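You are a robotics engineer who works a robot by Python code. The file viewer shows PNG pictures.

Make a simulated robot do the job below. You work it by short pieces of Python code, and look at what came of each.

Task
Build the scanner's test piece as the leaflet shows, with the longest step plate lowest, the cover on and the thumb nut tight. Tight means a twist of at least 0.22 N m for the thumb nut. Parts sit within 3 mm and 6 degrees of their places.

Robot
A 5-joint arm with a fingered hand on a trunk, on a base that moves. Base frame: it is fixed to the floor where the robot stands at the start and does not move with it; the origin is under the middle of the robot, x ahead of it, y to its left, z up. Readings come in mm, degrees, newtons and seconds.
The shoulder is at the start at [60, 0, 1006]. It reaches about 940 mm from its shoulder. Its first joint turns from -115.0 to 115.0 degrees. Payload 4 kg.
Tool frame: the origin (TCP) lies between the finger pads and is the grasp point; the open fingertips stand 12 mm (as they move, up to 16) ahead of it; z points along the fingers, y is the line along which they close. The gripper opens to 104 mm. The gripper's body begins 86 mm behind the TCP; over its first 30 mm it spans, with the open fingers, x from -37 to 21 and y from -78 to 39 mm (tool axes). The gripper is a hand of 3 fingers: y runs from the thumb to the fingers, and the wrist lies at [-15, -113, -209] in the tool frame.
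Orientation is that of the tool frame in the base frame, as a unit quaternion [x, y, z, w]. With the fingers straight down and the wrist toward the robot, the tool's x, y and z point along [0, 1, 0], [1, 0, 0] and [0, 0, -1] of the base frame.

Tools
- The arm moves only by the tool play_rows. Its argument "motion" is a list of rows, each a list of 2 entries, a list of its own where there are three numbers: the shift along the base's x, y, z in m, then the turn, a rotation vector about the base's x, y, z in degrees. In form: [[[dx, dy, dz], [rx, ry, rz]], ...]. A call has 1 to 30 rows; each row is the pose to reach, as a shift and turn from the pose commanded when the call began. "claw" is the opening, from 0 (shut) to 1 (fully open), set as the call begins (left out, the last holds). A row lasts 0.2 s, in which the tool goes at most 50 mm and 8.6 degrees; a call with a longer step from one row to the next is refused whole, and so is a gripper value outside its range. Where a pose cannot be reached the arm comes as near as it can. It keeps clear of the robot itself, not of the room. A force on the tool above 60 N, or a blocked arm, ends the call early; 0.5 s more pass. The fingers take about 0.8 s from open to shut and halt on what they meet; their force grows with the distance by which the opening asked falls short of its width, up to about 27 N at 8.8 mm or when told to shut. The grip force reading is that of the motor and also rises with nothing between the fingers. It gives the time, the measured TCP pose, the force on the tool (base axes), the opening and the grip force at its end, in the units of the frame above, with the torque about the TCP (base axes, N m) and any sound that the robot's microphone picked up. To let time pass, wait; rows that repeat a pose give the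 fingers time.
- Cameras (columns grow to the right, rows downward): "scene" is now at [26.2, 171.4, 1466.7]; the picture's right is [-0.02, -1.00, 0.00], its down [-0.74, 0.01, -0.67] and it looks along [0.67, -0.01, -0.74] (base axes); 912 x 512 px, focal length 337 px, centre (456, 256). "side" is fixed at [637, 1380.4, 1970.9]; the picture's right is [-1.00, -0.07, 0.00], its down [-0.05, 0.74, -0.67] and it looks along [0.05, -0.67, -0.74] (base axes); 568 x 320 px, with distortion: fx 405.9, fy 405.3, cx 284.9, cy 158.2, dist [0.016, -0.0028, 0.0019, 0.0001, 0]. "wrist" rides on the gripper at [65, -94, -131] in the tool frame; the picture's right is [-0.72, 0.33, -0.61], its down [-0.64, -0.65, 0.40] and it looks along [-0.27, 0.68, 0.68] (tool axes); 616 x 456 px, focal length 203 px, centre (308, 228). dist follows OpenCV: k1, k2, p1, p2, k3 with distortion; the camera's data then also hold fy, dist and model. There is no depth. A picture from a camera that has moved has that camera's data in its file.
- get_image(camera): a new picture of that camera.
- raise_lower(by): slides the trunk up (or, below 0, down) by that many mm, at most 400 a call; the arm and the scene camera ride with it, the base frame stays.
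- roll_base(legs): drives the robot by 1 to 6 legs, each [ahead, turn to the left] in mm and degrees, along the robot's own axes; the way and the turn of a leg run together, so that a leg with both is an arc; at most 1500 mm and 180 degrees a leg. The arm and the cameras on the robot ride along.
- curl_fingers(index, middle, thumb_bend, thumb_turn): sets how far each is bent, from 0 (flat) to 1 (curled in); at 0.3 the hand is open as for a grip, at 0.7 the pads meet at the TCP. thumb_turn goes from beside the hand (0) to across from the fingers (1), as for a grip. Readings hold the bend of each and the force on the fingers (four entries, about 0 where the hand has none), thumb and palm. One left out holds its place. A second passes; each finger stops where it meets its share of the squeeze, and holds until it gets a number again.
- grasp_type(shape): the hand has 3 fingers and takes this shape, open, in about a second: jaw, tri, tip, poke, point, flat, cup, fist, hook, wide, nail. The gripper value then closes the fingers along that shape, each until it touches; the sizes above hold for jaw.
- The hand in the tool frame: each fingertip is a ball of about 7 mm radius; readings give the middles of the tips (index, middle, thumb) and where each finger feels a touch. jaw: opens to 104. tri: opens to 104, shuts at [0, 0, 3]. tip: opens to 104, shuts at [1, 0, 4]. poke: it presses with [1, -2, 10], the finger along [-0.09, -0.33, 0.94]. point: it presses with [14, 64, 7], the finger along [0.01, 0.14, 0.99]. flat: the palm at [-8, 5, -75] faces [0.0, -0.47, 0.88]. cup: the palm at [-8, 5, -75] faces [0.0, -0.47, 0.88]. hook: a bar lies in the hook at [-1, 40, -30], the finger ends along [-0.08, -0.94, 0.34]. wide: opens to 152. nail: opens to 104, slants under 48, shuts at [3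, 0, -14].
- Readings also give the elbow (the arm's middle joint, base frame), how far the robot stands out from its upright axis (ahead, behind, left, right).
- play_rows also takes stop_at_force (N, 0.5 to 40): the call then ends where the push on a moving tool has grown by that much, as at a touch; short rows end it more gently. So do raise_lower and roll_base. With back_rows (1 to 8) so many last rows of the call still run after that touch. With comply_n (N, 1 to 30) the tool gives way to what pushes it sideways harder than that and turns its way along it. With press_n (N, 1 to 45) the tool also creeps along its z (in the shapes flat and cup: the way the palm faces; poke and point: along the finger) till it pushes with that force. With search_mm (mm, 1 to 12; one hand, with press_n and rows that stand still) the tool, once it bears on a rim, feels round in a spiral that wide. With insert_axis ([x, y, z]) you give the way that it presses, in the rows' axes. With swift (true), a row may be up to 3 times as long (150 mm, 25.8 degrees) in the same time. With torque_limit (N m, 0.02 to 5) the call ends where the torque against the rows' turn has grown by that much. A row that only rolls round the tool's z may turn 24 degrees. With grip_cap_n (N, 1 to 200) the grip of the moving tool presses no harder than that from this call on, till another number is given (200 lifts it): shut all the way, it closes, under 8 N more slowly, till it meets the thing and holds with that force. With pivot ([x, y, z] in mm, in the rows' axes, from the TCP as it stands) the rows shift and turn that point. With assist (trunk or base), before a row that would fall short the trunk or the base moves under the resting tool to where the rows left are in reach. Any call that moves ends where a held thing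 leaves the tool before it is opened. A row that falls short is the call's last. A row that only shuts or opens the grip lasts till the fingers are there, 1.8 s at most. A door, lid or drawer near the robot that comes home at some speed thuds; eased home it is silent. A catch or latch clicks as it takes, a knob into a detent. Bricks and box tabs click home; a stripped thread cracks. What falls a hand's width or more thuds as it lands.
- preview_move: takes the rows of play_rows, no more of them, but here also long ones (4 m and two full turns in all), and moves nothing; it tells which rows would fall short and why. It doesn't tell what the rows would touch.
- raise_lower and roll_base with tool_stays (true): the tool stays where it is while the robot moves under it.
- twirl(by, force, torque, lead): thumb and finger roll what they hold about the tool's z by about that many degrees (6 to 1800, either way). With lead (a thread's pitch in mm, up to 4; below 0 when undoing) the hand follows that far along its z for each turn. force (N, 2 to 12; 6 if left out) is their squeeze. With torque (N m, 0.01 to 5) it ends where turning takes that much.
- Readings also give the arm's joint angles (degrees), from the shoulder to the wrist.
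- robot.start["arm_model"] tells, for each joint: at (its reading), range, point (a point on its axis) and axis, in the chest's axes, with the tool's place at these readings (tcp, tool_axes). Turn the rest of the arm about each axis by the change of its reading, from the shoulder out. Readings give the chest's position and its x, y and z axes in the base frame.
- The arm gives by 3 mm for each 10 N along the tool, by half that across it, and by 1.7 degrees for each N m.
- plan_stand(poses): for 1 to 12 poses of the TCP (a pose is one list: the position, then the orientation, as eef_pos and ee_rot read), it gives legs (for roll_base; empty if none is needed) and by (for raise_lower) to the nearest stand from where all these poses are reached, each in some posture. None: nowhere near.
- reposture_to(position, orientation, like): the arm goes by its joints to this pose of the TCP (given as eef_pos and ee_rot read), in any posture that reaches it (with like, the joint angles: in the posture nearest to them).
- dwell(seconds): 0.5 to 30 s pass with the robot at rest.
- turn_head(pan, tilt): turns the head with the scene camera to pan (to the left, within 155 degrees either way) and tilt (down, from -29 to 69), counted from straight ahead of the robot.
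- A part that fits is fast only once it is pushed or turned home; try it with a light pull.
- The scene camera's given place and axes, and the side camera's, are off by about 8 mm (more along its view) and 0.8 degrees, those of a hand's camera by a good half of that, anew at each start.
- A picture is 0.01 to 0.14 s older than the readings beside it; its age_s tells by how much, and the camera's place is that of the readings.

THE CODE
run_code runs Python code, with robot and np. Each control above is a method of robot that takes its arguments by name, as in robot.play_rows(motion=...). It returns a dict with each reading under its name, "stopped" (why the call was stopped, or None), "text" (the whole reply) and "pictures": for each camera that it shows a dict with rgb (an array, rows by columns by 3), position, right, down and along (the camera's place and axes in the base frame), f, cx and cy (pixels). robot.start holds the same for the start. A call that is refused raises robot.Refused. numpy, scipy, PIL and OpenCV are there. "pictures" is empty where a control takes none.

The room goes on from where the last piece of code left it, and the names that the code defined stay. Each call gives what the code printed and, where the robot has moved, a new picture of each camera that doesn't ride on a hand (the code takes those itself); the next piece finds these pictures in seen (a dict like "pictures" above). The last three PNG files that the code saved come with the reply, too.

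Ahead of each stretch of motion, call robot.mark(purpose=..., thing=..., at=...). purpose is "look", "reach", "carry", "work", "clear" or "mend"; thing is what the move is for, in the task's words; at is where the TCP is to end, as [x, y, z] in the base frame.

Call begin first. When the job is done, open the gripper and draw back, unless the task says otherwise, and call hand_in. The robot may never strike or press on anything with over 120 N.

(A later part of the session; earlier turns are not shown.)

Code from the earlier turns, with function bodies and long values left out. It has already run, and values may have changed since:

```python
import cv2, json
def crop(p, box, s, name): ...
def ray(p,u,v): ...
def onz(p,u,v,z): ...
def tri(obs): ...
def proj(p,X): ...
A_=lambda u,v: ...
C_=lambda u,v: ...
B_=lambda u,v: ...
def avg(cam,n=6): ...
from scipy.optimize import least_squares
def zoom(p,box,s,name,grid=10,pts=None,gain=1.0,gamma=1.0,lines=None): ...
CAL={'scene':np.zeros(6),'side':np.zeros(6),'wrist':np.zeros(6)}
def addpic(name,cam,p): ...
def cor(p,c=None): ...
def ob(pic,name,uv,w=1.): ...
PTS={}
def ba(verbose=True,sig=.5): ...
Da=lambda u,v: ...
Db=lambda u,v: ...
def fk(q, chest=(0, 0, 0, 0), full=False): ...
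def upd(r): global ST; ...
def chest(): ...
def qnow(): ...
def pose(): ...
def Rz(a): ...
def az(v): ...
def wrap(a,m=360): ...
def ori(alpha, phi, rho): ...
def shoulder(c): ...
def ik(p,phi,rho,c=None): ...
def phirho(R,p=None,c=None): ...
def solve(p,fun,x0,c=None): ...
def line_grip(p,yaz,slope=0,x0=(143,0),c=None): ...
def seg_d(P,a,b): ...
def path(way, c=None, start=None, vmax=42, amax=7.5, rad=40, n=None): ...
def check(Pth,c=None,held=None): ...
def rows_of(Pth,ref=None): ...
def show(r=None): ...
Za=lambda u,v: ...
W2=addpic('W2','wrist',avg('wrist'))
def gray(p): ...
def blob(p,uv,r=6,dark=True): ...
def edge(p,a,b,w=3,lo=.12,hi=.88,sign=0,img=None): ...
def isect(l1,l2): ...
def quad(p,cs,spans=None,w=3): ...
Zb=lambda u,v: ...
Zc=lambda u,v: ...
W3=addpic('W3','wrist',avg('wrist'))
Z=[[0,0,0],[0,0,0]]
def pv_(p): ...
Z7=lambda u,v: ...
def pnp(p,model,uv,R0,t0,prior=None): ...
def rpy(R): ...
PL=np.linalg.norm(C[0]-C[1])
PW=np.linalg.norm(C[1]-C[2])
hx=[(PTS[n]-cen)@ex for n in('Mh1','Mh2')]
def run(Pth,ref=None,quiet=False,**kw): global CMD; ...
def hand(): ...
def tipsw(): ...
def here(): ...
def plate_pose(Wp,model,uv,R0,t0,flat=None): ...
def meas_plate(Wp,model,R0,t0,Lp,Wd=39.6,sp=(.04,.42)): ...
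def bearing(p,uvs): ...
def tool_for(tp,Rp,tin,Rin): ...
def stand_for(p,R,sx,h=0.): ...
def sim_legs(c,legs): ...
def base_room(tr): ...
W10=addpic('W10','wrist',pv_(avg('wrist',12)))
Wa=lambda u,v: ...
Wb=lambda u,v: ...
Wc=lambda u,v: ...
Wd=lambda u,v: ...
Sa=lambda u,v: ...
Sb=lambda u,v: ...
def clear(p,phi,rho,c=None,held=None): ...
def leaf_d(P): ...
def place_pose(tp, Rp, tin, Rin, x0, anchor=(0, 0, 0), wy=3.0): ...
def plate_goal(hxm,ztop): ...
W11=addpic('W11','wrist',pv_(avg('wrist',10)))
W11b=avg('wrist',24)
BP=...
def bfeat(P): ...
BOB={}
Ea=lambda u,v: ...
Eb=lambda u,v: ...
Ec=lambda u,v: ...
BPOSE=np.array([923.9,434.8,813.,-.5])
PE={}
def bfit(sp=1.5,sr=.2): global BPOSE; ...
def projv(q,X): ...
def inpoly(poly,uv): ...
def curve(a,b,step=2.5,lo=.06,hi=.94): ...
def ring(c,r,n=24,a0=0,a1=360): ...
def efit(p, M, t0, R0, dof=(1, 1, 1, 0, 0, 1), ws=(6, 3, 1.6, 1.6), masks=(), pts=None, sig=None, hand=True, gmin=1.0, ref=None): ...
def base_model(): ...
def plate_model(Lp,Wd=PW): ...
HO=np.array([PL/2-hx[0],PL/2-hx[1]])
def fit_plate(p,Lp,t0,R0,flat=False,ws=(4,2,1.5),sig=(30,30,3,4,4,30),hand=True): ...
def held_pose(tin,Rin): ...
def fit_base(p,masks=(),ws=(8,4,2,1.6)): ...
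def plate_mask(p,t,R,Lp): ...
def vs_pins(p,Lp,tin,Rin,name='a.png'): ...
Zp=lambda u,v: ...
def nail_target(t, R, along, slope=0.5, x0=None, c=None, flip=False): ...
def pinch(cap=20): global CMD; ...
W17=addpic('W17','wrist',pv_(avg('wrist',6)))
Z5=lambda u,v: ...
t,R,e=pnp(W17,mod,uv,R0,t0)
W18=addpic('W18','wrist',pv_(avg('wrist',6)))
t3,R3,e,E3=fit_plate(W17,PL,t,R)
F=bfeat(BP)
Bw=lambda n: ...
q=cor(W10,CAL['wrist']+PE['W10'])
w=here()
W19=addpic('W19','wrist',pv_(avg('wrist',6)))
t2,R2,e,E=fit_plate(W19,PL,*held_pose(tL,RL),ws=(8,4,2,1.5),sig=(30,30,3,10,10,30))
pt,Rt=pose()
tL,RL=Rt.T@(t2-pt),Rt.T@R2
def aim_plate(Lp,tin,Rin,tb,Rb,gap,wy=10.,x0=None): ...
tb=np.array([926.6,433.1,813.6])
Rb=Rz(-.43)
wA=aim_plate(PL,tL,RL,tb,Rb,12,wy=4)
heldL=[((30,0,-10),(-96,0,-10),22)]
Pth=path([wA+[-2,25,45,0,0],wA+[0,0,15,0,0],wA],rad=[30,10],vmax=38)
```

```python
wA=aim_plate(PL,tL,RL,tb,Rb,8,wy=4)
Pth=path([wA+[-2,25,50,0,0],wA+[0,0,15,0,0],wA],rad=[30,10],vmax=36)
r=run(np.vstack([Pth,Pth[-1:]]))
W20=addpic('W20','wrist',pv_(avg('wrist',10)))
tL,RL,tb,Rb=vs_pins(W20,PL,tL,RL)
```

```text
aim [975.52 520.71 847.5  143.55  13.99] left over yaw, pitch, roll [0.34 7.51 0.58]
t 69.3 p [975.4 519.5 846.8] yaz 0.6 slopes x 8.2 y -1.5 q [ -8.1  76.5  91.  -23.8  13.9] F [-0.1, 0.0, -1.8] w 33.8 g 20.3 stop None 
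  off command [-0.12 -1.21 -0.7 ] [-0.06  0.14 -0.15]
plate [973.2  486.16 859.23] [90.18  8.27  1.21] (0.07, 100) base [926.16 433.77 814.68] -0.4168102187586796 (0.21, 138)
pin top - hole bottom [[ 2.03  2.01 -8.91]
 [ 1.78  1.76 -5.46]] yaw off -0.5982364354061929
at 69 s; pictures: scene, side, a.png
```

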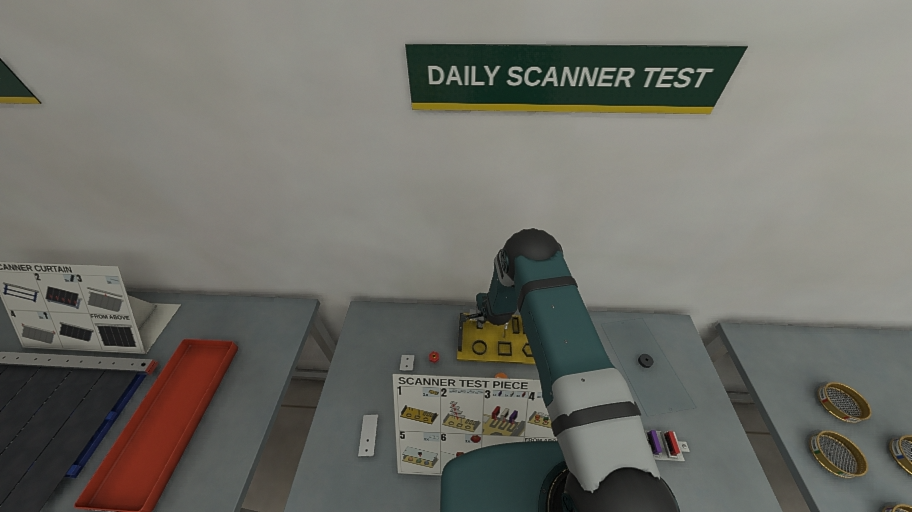

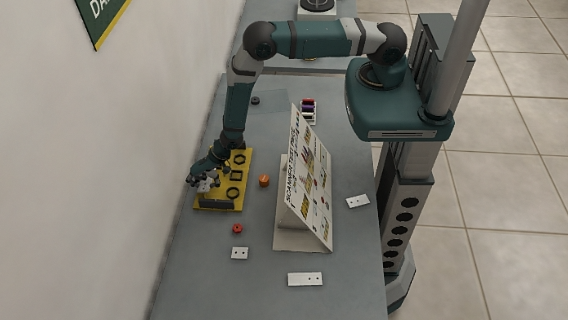

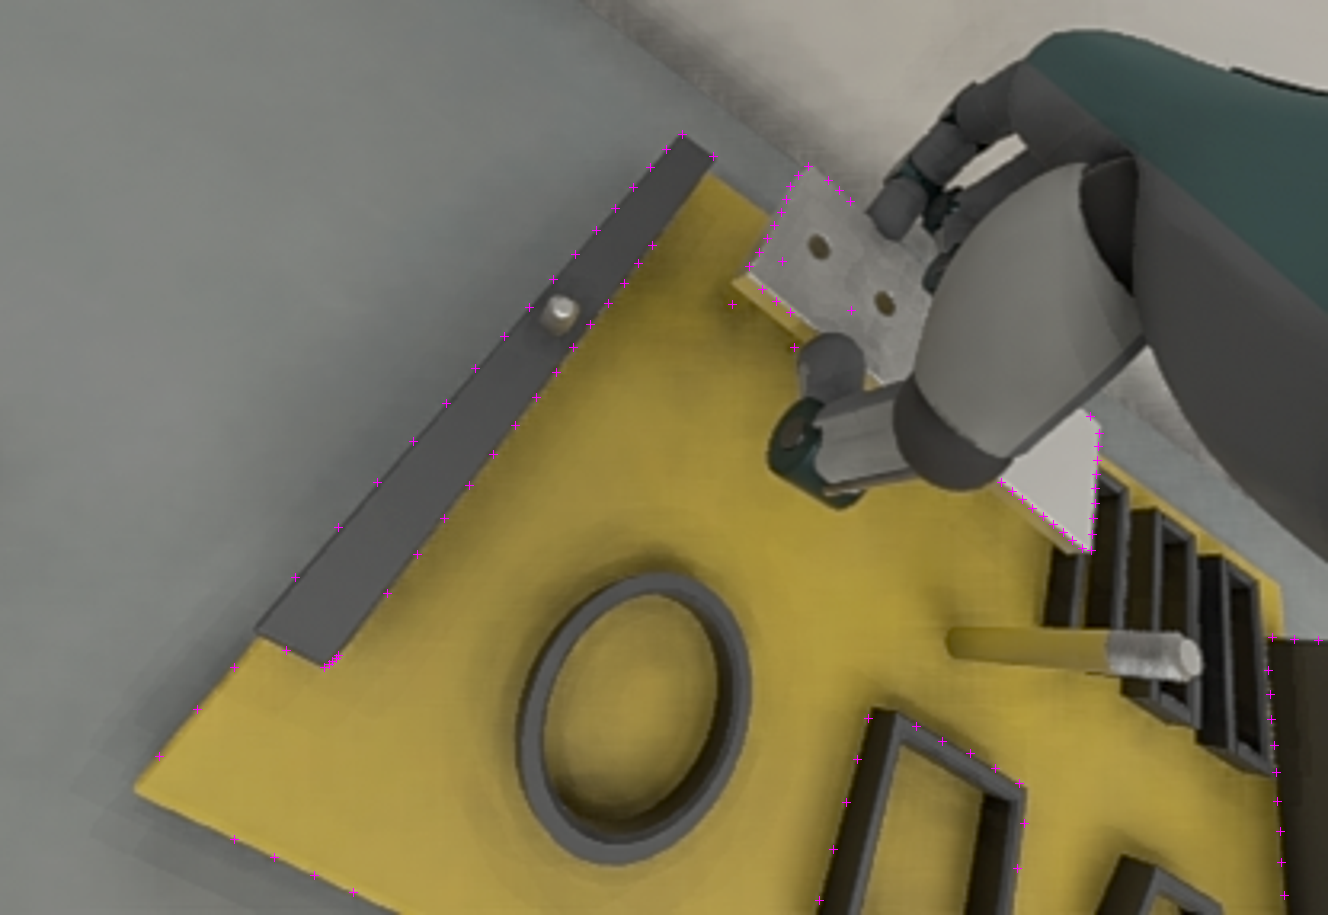

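```python
w0=here(); d=np.array([1.3,2.2,-3.5,0,0])
r=run([w0+d*k for k in (.6,1,1)])
W21=addpic('W21','wrist',pv_(avg('wrist',10)))
tL,RL,tb,Rb=vs_pins(W21,PL,tL,RL)
```

```text
t 70.0 p [976.6 522.7 844.2] yaz 0.7 slopes x 8.3 y -1.4 q [ -8.3  77.   90.3 -23.6  14.1] F [-0.4, 0.0, 0.8] w 33.9 g 20.5 stop None 
  off command [-0.22 -0.21  0.2 ] [ 0.02  0.06 -0.27]
plate [975.59 488.16 856.68] [90.09  8.72  1.61] (0.11, 98) base [927.32 434.02 814.33] -0.41323720358454 (0.23, 132)
pin top - hole bottom [[ 0.75  0.26 -7.12]
 [ 0.54 -0.02 -3.49]] yaw off -0.4992101091352197
at 70 s; pictures: scene, side, a.png
```

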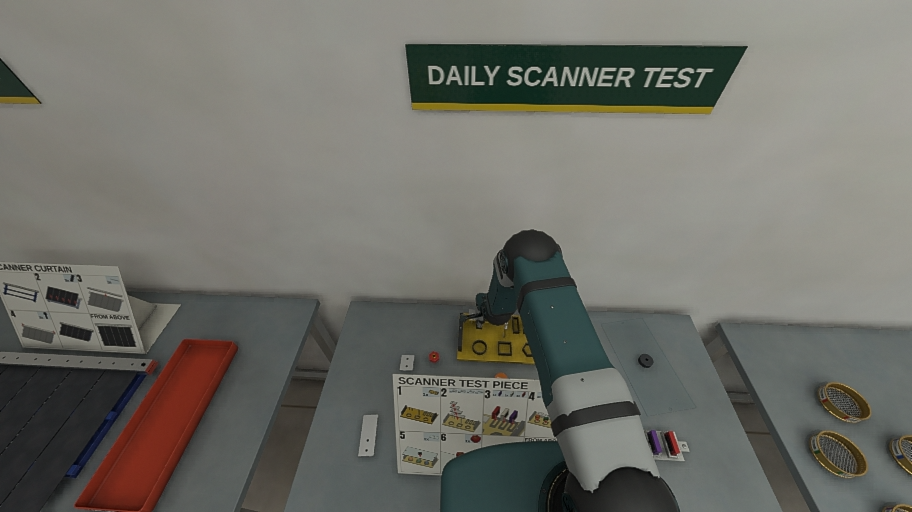

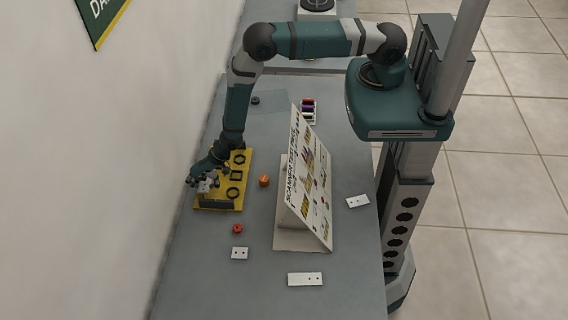

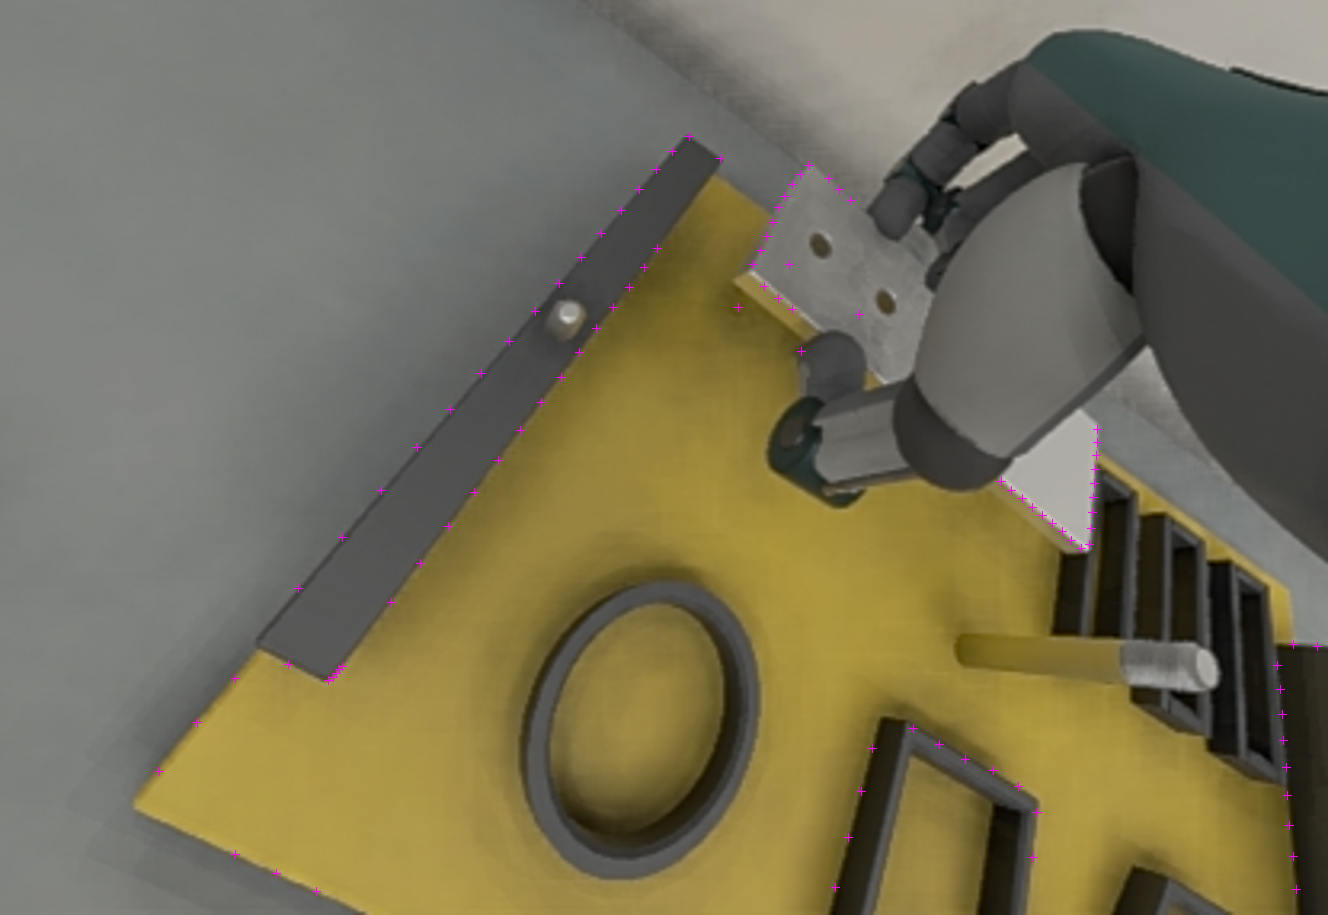

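```python
robot.mark(purpose='work',thing='longest step plate',at=[976.8,523,806.5])
w0=here()+[0,.3,0,0,0]
r=run([w0-[0,0,dz,0,0] for dz in np.arange(2,19,2.)],stop_at_force=8); hand()
W22=addpic('W22','wrist',pv_(avg('wrist',6)))
tL_,RL_,tb,Rb=vs_pins(W22,PL,tL,RL)
zoom(W22,(250,205,345,300),11,'b.png',gamma=.8)
```

```text
t 71.4 p [977.7 522.5 843.4] yaz 0.7 slopes x 8.3 y -1.4 q [ -8.3  77.3  90.  -23.6  14.1] F [-0.6, -0.3, 2.5] w 34.2 g 20.3 stop stopped in row 4: the force on the tool changed by as much as was asked; the commanded pose now lies on the row's line, as far along as the tool got 
  off command [ 0.88 -0.49 -0.07] [ 0.02  0.06 -0.27]
  shape nail bend [0.7, 1.0, 0.47, 1.0] ff [21.3, 0.0, 0.0, 0.0, 20.3, 0.1] tips [[2.1, 23.4, -15.0], [-8.0, -2.1, -59.4], [1.5, -26.5, -15.2]] ['touch: [[1.6, 19.8, -13.9], -, [-1.5, -20.5, -10.8]]']
plate [977.64 488.59 851.88] [91.31  7.77 -2.03] (0.13, 74) base [926.15 433.91 814.16] -0.4588700839907154 (0.27, 130)
pin top - hole bottom [[-1.8  -0.3  -1.64]
 [-2.53 -0.53  1.59]] yaw off -1.7672313581885817
at 71 s; pictures: scene, side, a.png, b.png
```

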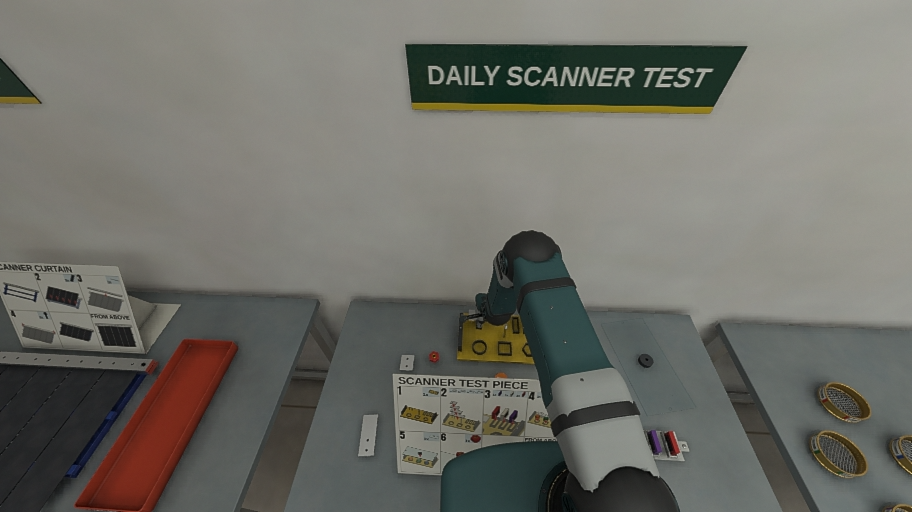

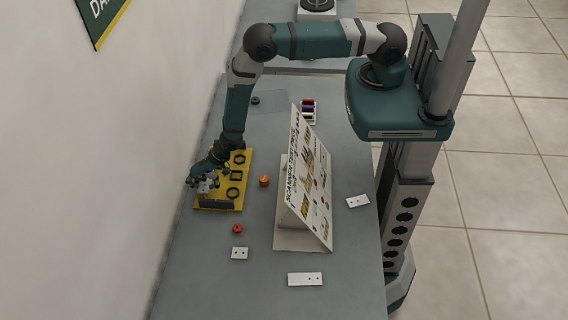

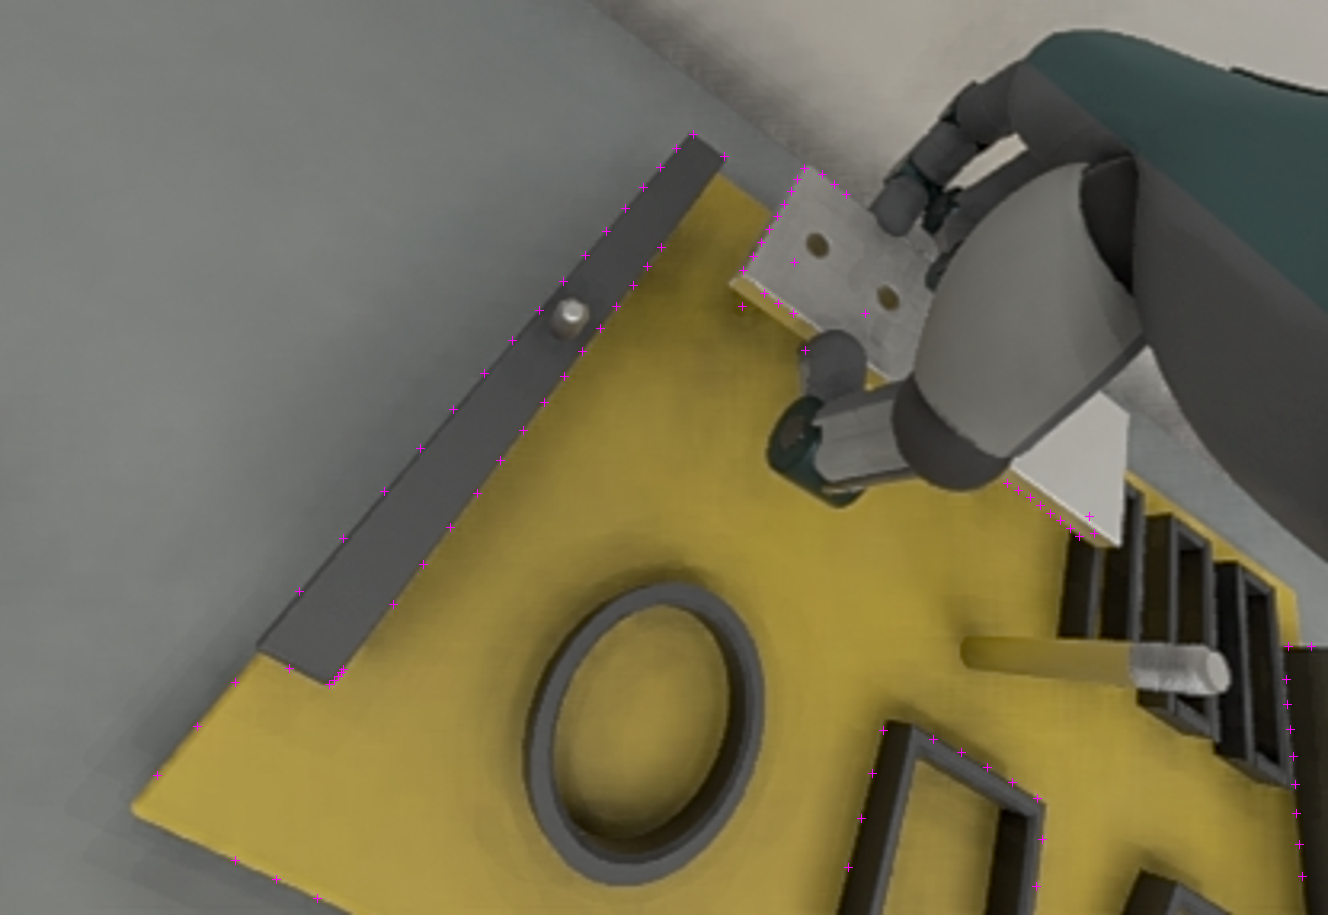

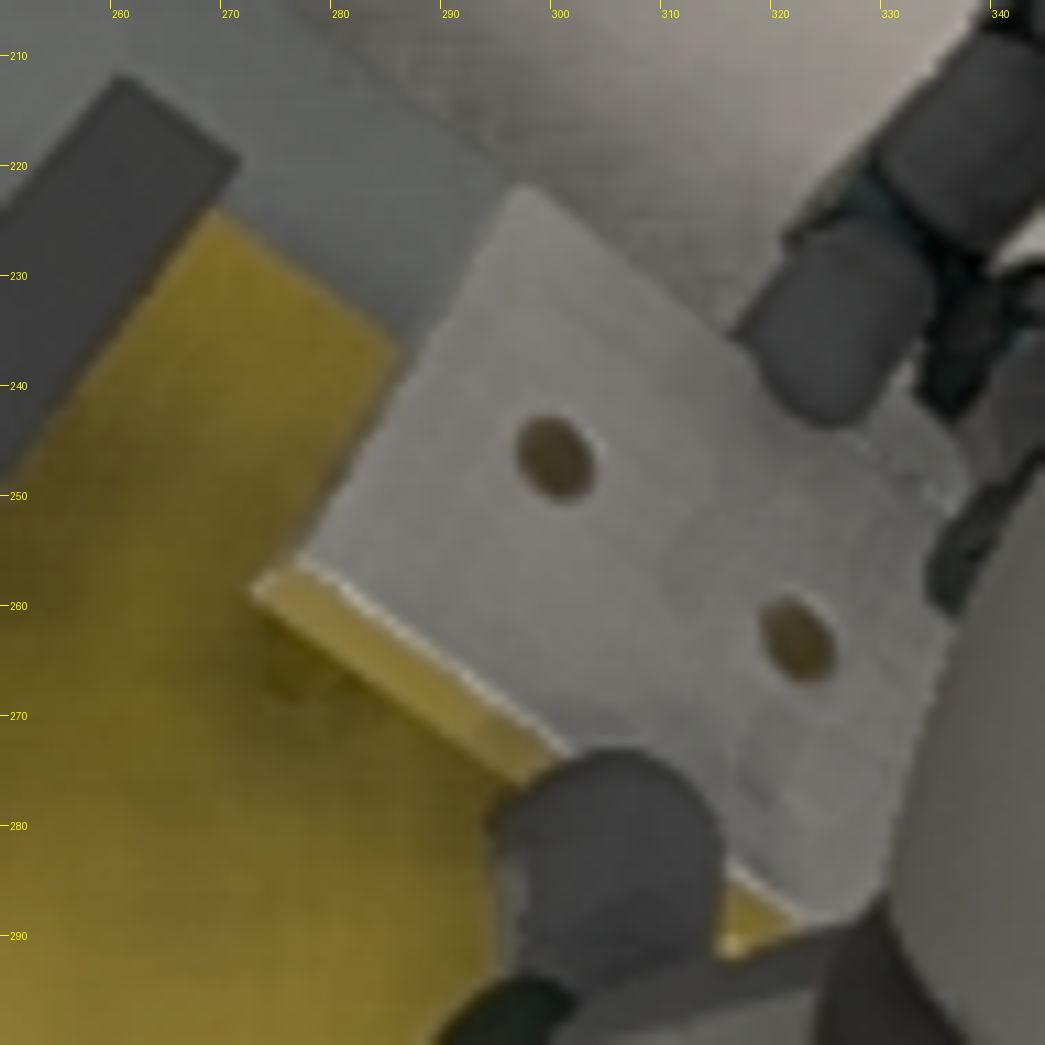

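```python
W22=addpic('W22','wrist',pv_(avg('wrist',20)))
Zq=lambda u,v:np.array((250+u/11,205+v/11)); Zr=lambda u,v:np.array((45+u/3.2,170+v/3.2))
mod=[(hx[0],0,0),(hx[1],0,0),(PL/2,PW/2,0),(PL/2,-PW/2,0),(-PL/2,PW/2,0),(-PL/2,-PW/2,0)]
uv=[blob(W22,Zq(555,460),7)[0],blob(W22,Zq(798,640),7)[0],Zq(293,559),Zq(523,181),Zr(1121,547),Zr(1129,414)]
t,R,e=pnp(W22,mod,uv,*held_pose(tL,RL)[::-1]); print(t,rpy(R),e)
t,R,e,E=fit_plate(W22,PL,t,R,ws=(1.5,1.5)); print(t,rpy(R),e)
tb,Rb,eb,Eb_=fit_base(W22,[plate_mask(W22,t,R,PL)]); F=bfeat(BP); print(tb,eb)
for n,h in zip(('pin1','pin2'),hx): print(n,'pin top - hole bottom',tb+Rb@F[n]-(t+R@[h,0,-8]))
q=cor(W22); Rt=pose()[1]; pc=W22['position']-Rt@np.array([64.7,-93.8,-131.2]); print('plate in tool',Rt.T@(t+R@[34,0,0]-pc))
ln=[projv(q,ring(tb+Rb@F[n],3)[:,:3]) for n in('pin10','pin20')]+[projv(q,np.array([t+R@np.array(m) for m in((0,PW/2,z),(PL/2,PW/2,z),(PL/2,-PW/2,z))])) for z in(0,-8)]
zoom(W22,(255,210,325,290),14,'a.png',gamma=1.2,gain=1.8,lines=ln)
zoom(W22,(330,270,430,390),10,'b.png',gamma=.8,pts=list(E)+[proj(q,tb+Rb@F[n]) for n in('stud','stud0','t2BR','t2FR','t1FR','BR')])
```

```text
[976.53 488.01 857.44] [90.34  2.34 -0.65] [-0.07 -0.09  0.08 -0.05  0.14  0.12 -0.19 -0.06 -0.06 -0.15  0.09  0.25]
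[975.8  488.21 858.14] [90.62  2.87 -0.91] (0.09, 101)
[926.13 433.91 814.15] (0.26, 130)
pin1 pin top - hole bottom [-0.43  0.35 -3.53]
pin2 pin top - hole bottom [-0.88  0.31 -2.33]
plate in tool [  1.25  -1.27 -17.24]
at 71 s; pictures: a.png, b.png
```

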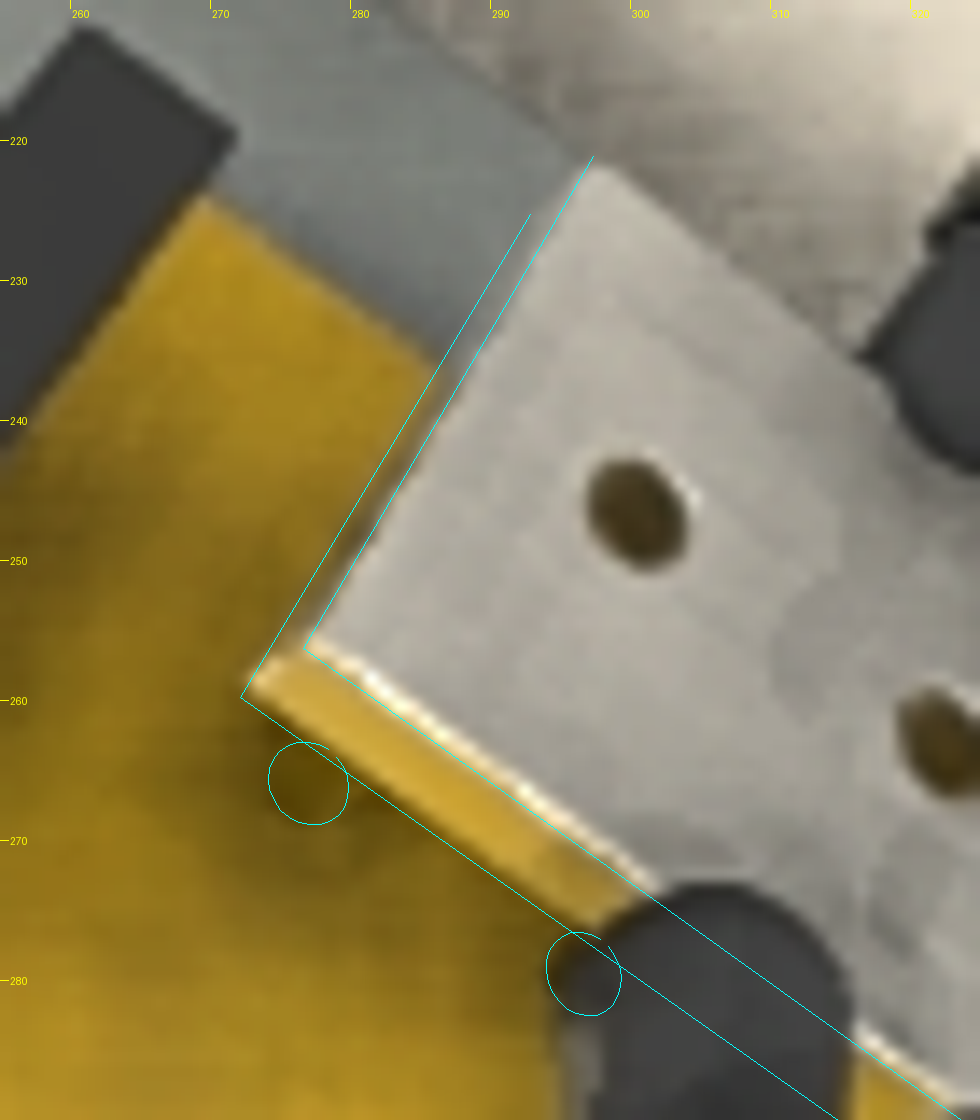

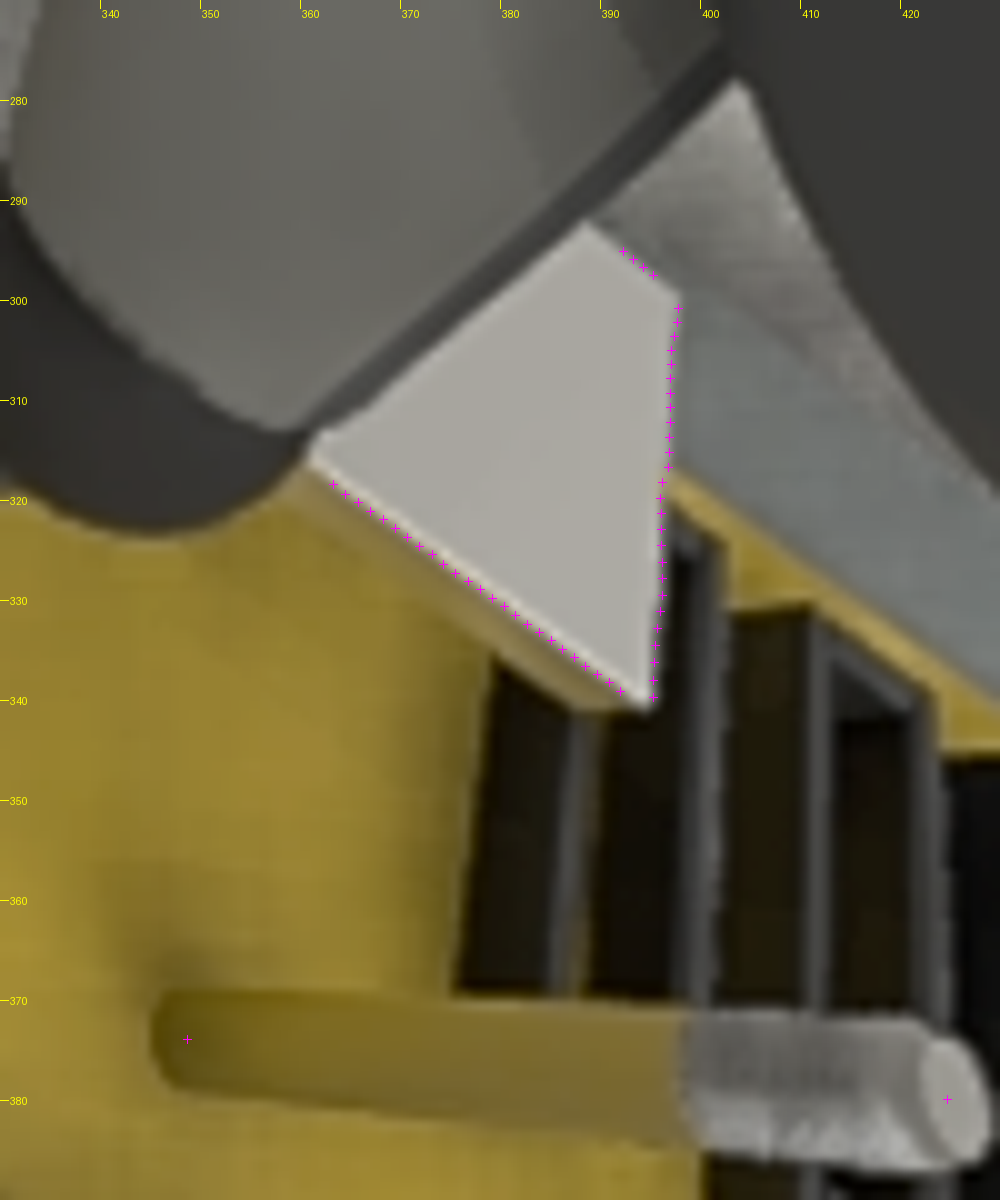

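```python
w0=here(); z0=pose()[0][2]; d=np.array([-1.8,.8,0,0,0])
r=run([w0+d*k for k in (.25,.5,.75,1,1,1)],press_n=6,insert_axis=[0,0,-1]); hand(); print('sunk',z0-pose()[0][2]); print(r['text'][-300:])
W23=addpic('W23','wrist',pv_(avg('wrist',6)))
zoom(W23,(250,205,410,350),7,'b.png',gamma=.8)
```

```text
t 72.7 p [976.2 523.2 842.2] yaz 0.7 slopes x 8.4 y -1.3 q [ -8.4  77.3  90.1 -23.8  14.2] F [1.7, -1.6, 5.5] w 34.2 g 20.4 stop None 
  off command [ 1.18 -0.59 -1.27] [ 0.1  -0.02 -0.41]
  shape nail bend [0.7, 1.0, 0.48, 1.0] ff [21.8, 0.1, 0.0, 0.0, 20.3, 0.0] tips [[2.1, 23.3, -15.5], [-8.0, -2.1, -59.4], [1.5, -26.5, -15.2]] ['touch: [[2.1, 20.4, -13.4], -, [-0.4, -20.3, -11.2]]']
sunk 1.1999999999999318
f: [0.0, 0.0]
trunk travel left (down, up): [-863.0, 127.0]
robot x, y, heading: [364.6, 373.4, 3.3]
stands out: [684.0, 286.0, 326.0, 326.0]
chest position: [365.3, 377.4, 1350.6]
chest axes: [[0.9981, 0.0624, 0.0002], [-0.0624, 0.9981, 0.0001], [-0.0002, -0.0001, 1.0]]
head pan, tilt: [-1.1, 47.6]
at 73 s; pictures: scene, side, b.png
```

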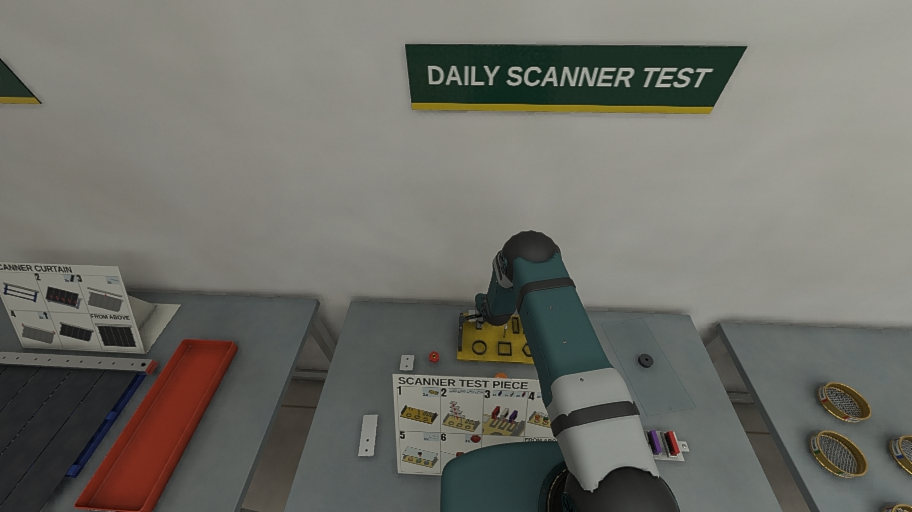

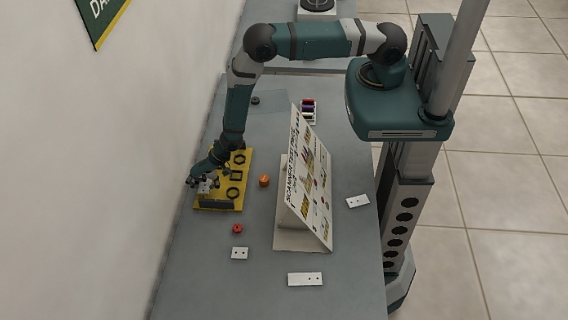

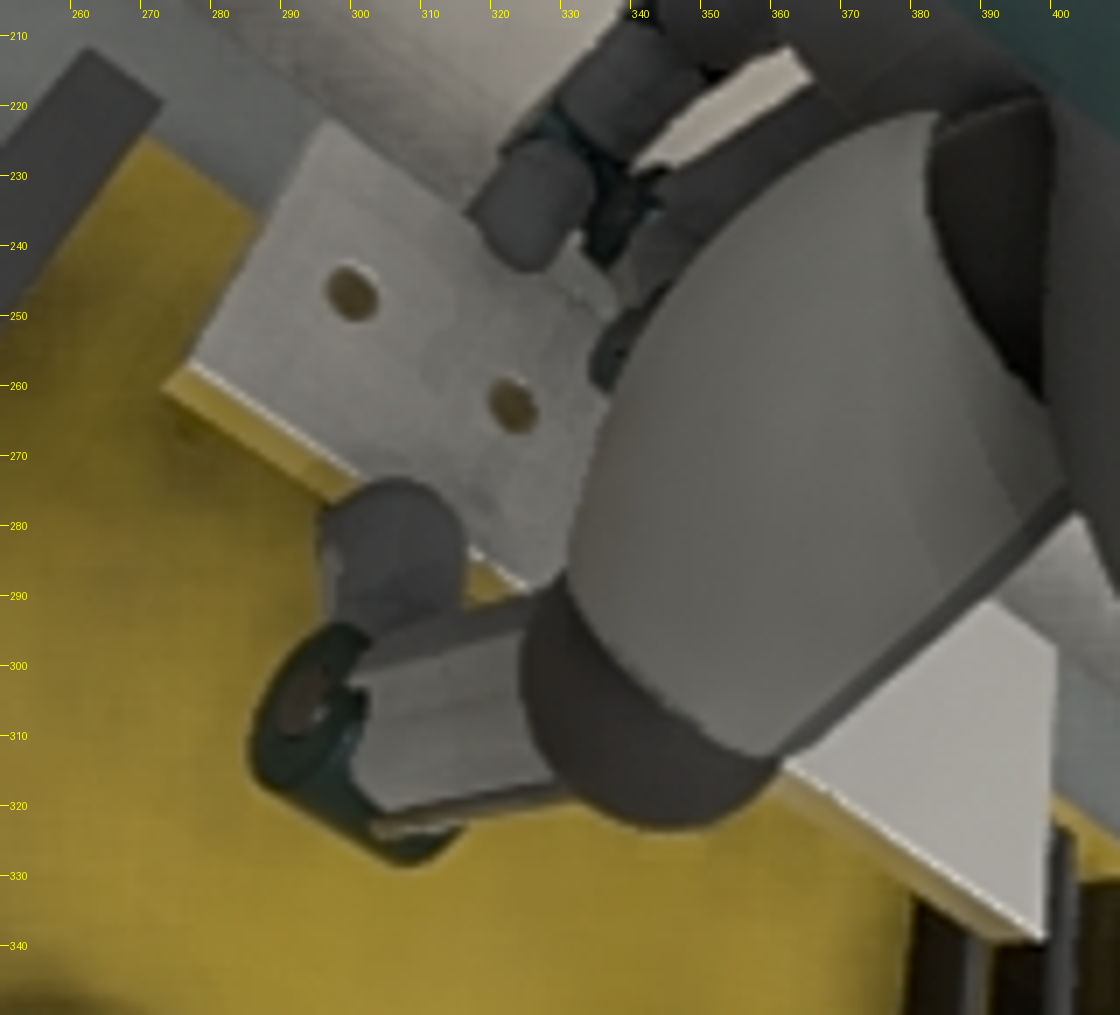

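```python
z0=pose()[0][2]
r=upd(robot.play_rows(motion=[Z]*6,press_n=10,search_mm=4,insert_axis=[0,0,-1])); show(); hand(); print('sunk',z0-pose()[0][2]); print(r['text'][-500:])
CMD=None
W24=addpic('W24','wrist',pv_(avg('wrist',6)))
zoom(W24,(250,205,410,350),7,'b.png',gamma=.8)
```

```text
t 81.1 p [974.4 524.3 821.8] yaz 0.6 slopes x 8.8 y -0.9 q [ -8.5  80.6  87.9 -25.7  14.8] F [-0.1, -4.3, -0.7] w 33.5 g 20.0 stop None 
  shape nail bend [0.69, 1.0, 0.48, 1.0] ff [20.9, 0.0, 0.1, 0.0, 18.7, 0.1] tips [[2.0, 24.3, -13.9], [-8.0, -2.1, -59.4], [1.0, -25.5, -15.3]] ['touch: [[0.3, 19.9, -12.9], -, [-1.6, -20.3, -11.3]]']
sunk 20.40000000000009
e arm can: row 6 (row 6: the arm can't take that pose from this posture; short by 0.0 mm and 0.0 degrees)
joints allow a turn about the tool's z of: [0.0, 0.0]
the tool went since the first touch: [-1.6, 0.9, -20.1]
trunk travel left (down, up): [-863.0, 127.0]
robot x, y, heading: [364.6, 373.4, 3.3]
stands out: [682.0, 286.0, 326.0, 326.0]
chest position: [366.0, 378.8, 1349.1]
chest axes: [[0.998, 0.0625, -0.0001], [-0.0625, 0.998, 0.0003], [0.0001, -0.0003, 1.0]]
head pan, tilt: [-1.1, 47.6]
at 81 s; pictures: scene, side, b.png
```

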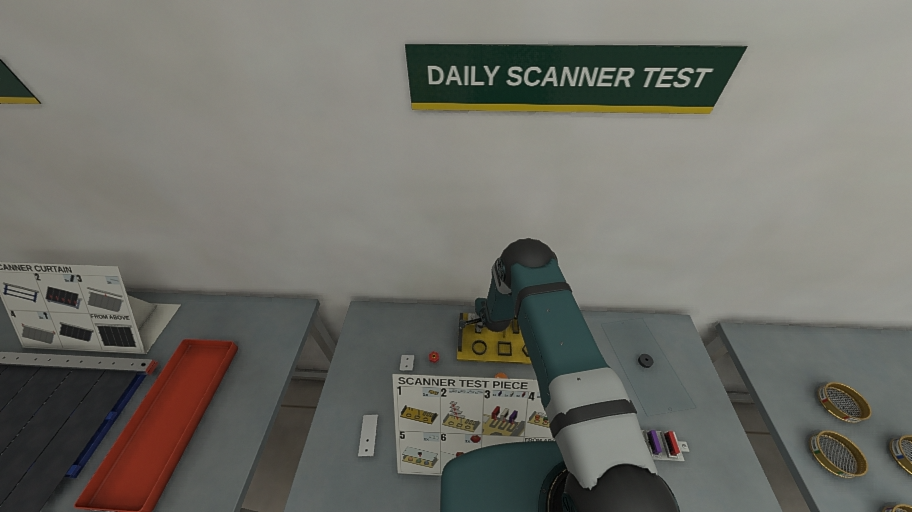

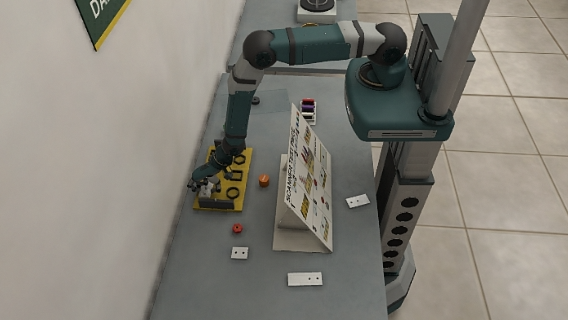

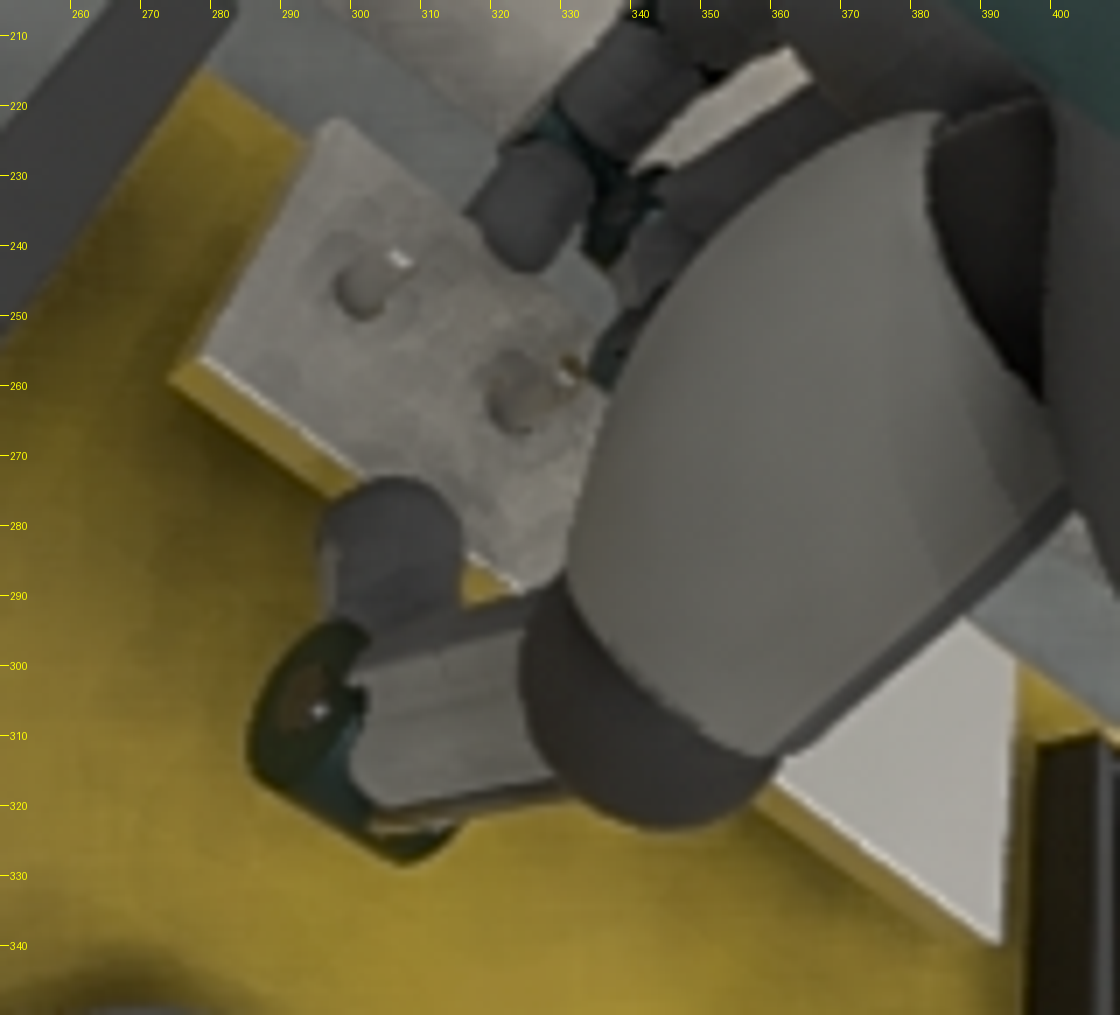

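```python
def holes_vs_pins(p,Lp,t,R,name=None):
    tb,Rb,eb,Eb_=fit_base(p,[plate_mask(p,t,R,Lp)]); F=bfeat(BP); q=cor(p)
    d=np.array([tb+Rb@F[n]-(t+R@[Lp/2-h,0,-4]) for n,h in zip(('pin1','pin2'),HO)]); print('base',tb,eb,'pin top - hole middle',d.ravel(),'yaw',wrap(az(Rb[:,1])-az(R[:,0]))); return tb,Rb,d
Z7b=lambda u,v:np.array((250+u/7,205+v/7))
uv=[Z7b(360,293),Z7b(514,407),Z7b(198,356),Z7b(337,114),Z7b(1001,947),Z7b(1018,660)]
t,R,e=pnp(W24,mod,uv,*held_pose(tL,RL)[::-1]); print(t,rpy(R),e); holes_vs_pins(W24,PL,t,R)
p,R=pose(); x=phirho(R); CMD=(p+[0,.6,0],ik(p,*x)[1]); w0=here()
r=run([w0+[0,-.9,-dz,0,0] for dz in np.arange(3,26,2.)],stop_at_force=9); hand()
W25=addpic('W25','wrist',pv_(avg('wrist',6)))
zoom(W25,(250,195,420,360),7,'b.png',gamma=.8)
```

```text
[974.75 488.45 836.77] [90.61  4.85 -0.99] [ 0.03 -0.18 -0.2   0.34  0.    0.02  0.08 -0.12  0.09 -0.23  0.01  0.18]
base [926.69 433.08 815.47] (0.37, 106) pin top - hole middle [ 0.99 -0.43 13.41  0.59 -0.52 15.44] yaw -0.939838234489855
t 82.9 p [974.5 524.2 815.7] yaz 0.4 slopes x 9.1 y -0.8 q [ -8.5  81.7  86.8 -25.7  14.9] F [0.1, -8.4, 2.7] w 33.4 g 20.0 stop stopped in row 6: the force on the tool changed by as much as was asked; the commanded pose now lies on the row's line, as far along as the tool got 
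  off command [0.1 0.2 0. ] [ 0.31 -0.05 -0.16]
  shape nail bend [0.69, 1.0, 0.48, 1.0] ff [20.2, 6.3, 0.0, 0.1, 19.5, 0.0] tips [[2.0, 24.3, -13.9], [-9.3, -2.8, -60.5], [1.8, -25.8, -14.6]] ['touch: [[1.5, 19.6, -13.5], [-4.7, 0.1, -33.9], [-0.8, -20.1, -10.5]]']
at 83 s; pictures: scene, side, b.png
```

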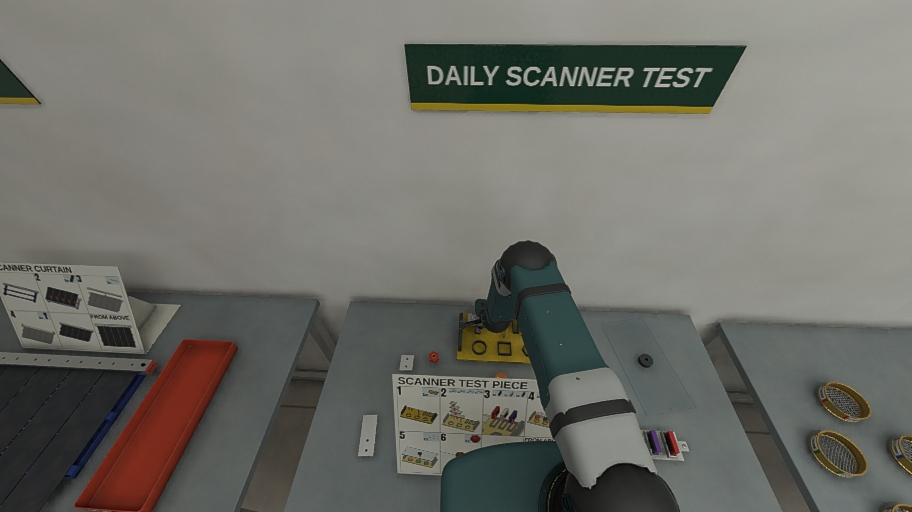

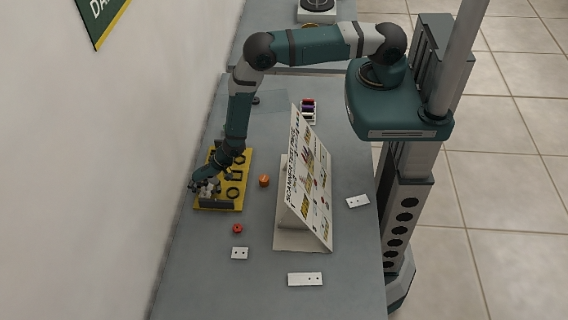

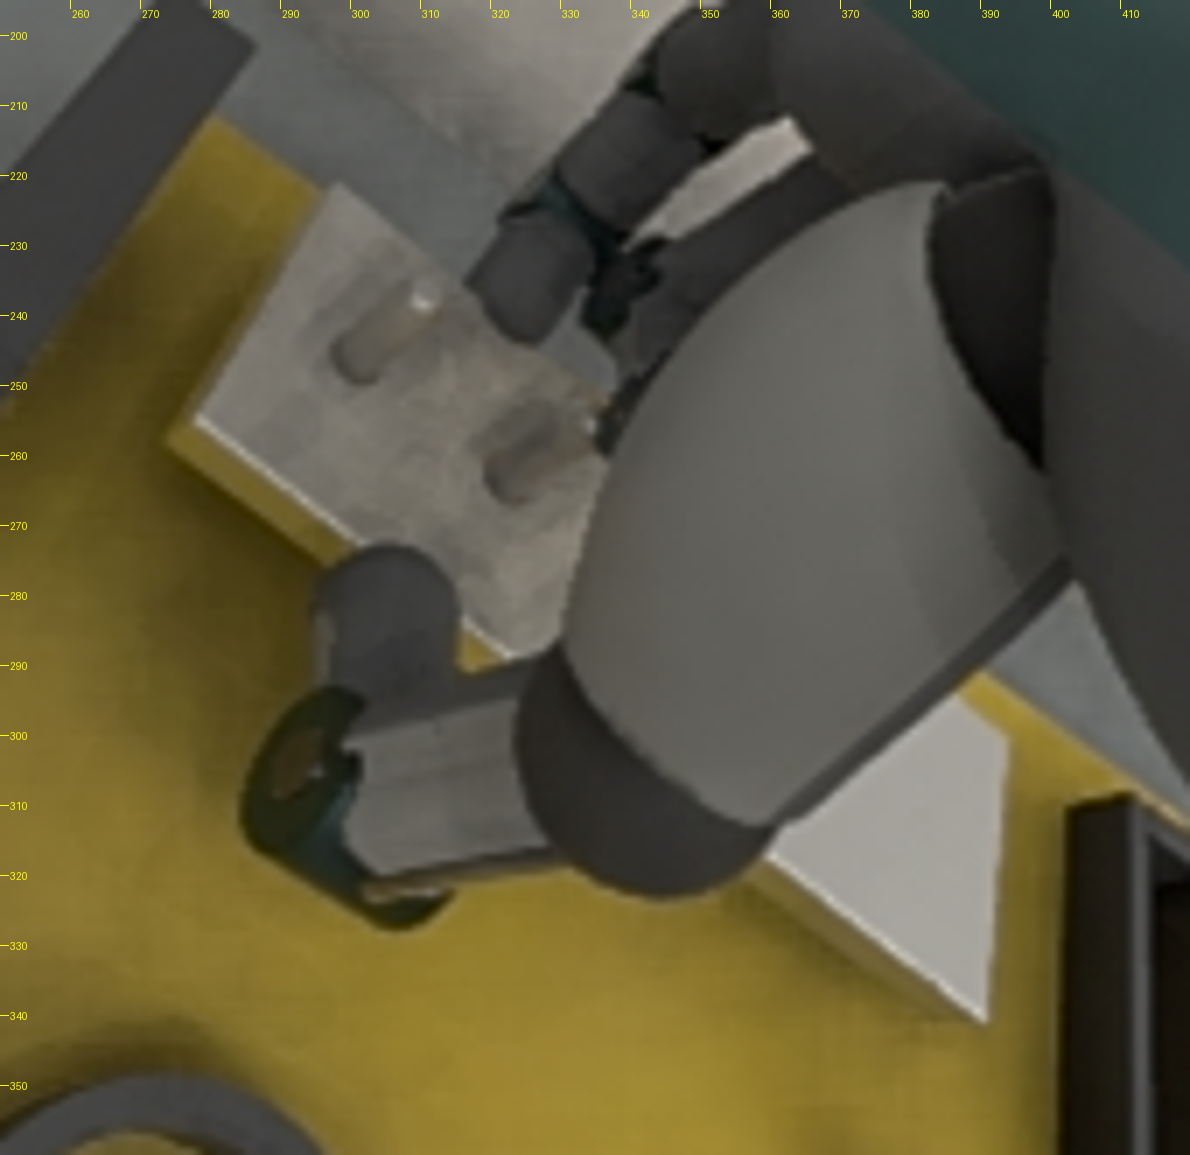

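```python
robot.mark(purpose='clear',thing='longest step plate',at=[970,523,900])
w0=here()
r=run([w0+[0,-1,dz,0,0] for dz in (1.5,2,2.5,4)],claw=50/104); hand()
r=run(path([w0+[-1,-1,40,0,0],w0+[-10,0,85,0,0]],vmax=30)); hand()
W26=addpic('W26','wrist',pv_(avg('wrist',10)))
zoom(W26,(150,220,410,420),5,'b.png',gamma=.8)
```

```text
t 84.1 p [974.8 523.2 822.3] yaz 0.3 slopes x 8.9 y -0.5 q [ -8.4  80.8  87.6 -25.8  14.7] F [-1.4, -9.1, 9.7] w 50.1 g 0.1 stop None 
  off command [0.4 0.2 2.6] [ 0.15 -0.37 -0.1 ]
  shape nail bend [0.58, 0.95, 0.38, 1.0] ff [0.1, 12.2, 0.0, 0.1, 0.0, 0.1] tips [[-0.3, 31.9, -12.8], [-8.6, -4.2, -50.7], [0.2, -33.5, -12.8]] ['touch: [-, [-5.2, 0.2, -27.5], -]']
t 85.7 p [965.2 522.8 899.3] yaz 0.3 slopes x 9.0 y -0.5 q [ -8.6  67.6 100.3 -25.5  15. ] F [-0.7, 0.8, 0.3] w 50.1 g 0.2 stop None 
  off command [ 0.8 -1.2 -1.4] [ 0.24 -0.29 -0.46]
  shape nail bend [0.58, 0.93, 0.38, 1.0] ff [0.0, 0.0, 0.0, 0.1, 0.0, 0.1] tips [[-0.3, 31.9, -12.8], [-8.9, -4.6, -47.2], [0.2, -33.5, -12.8]] []
at 86 s; pictures: scene, side, b.png
```

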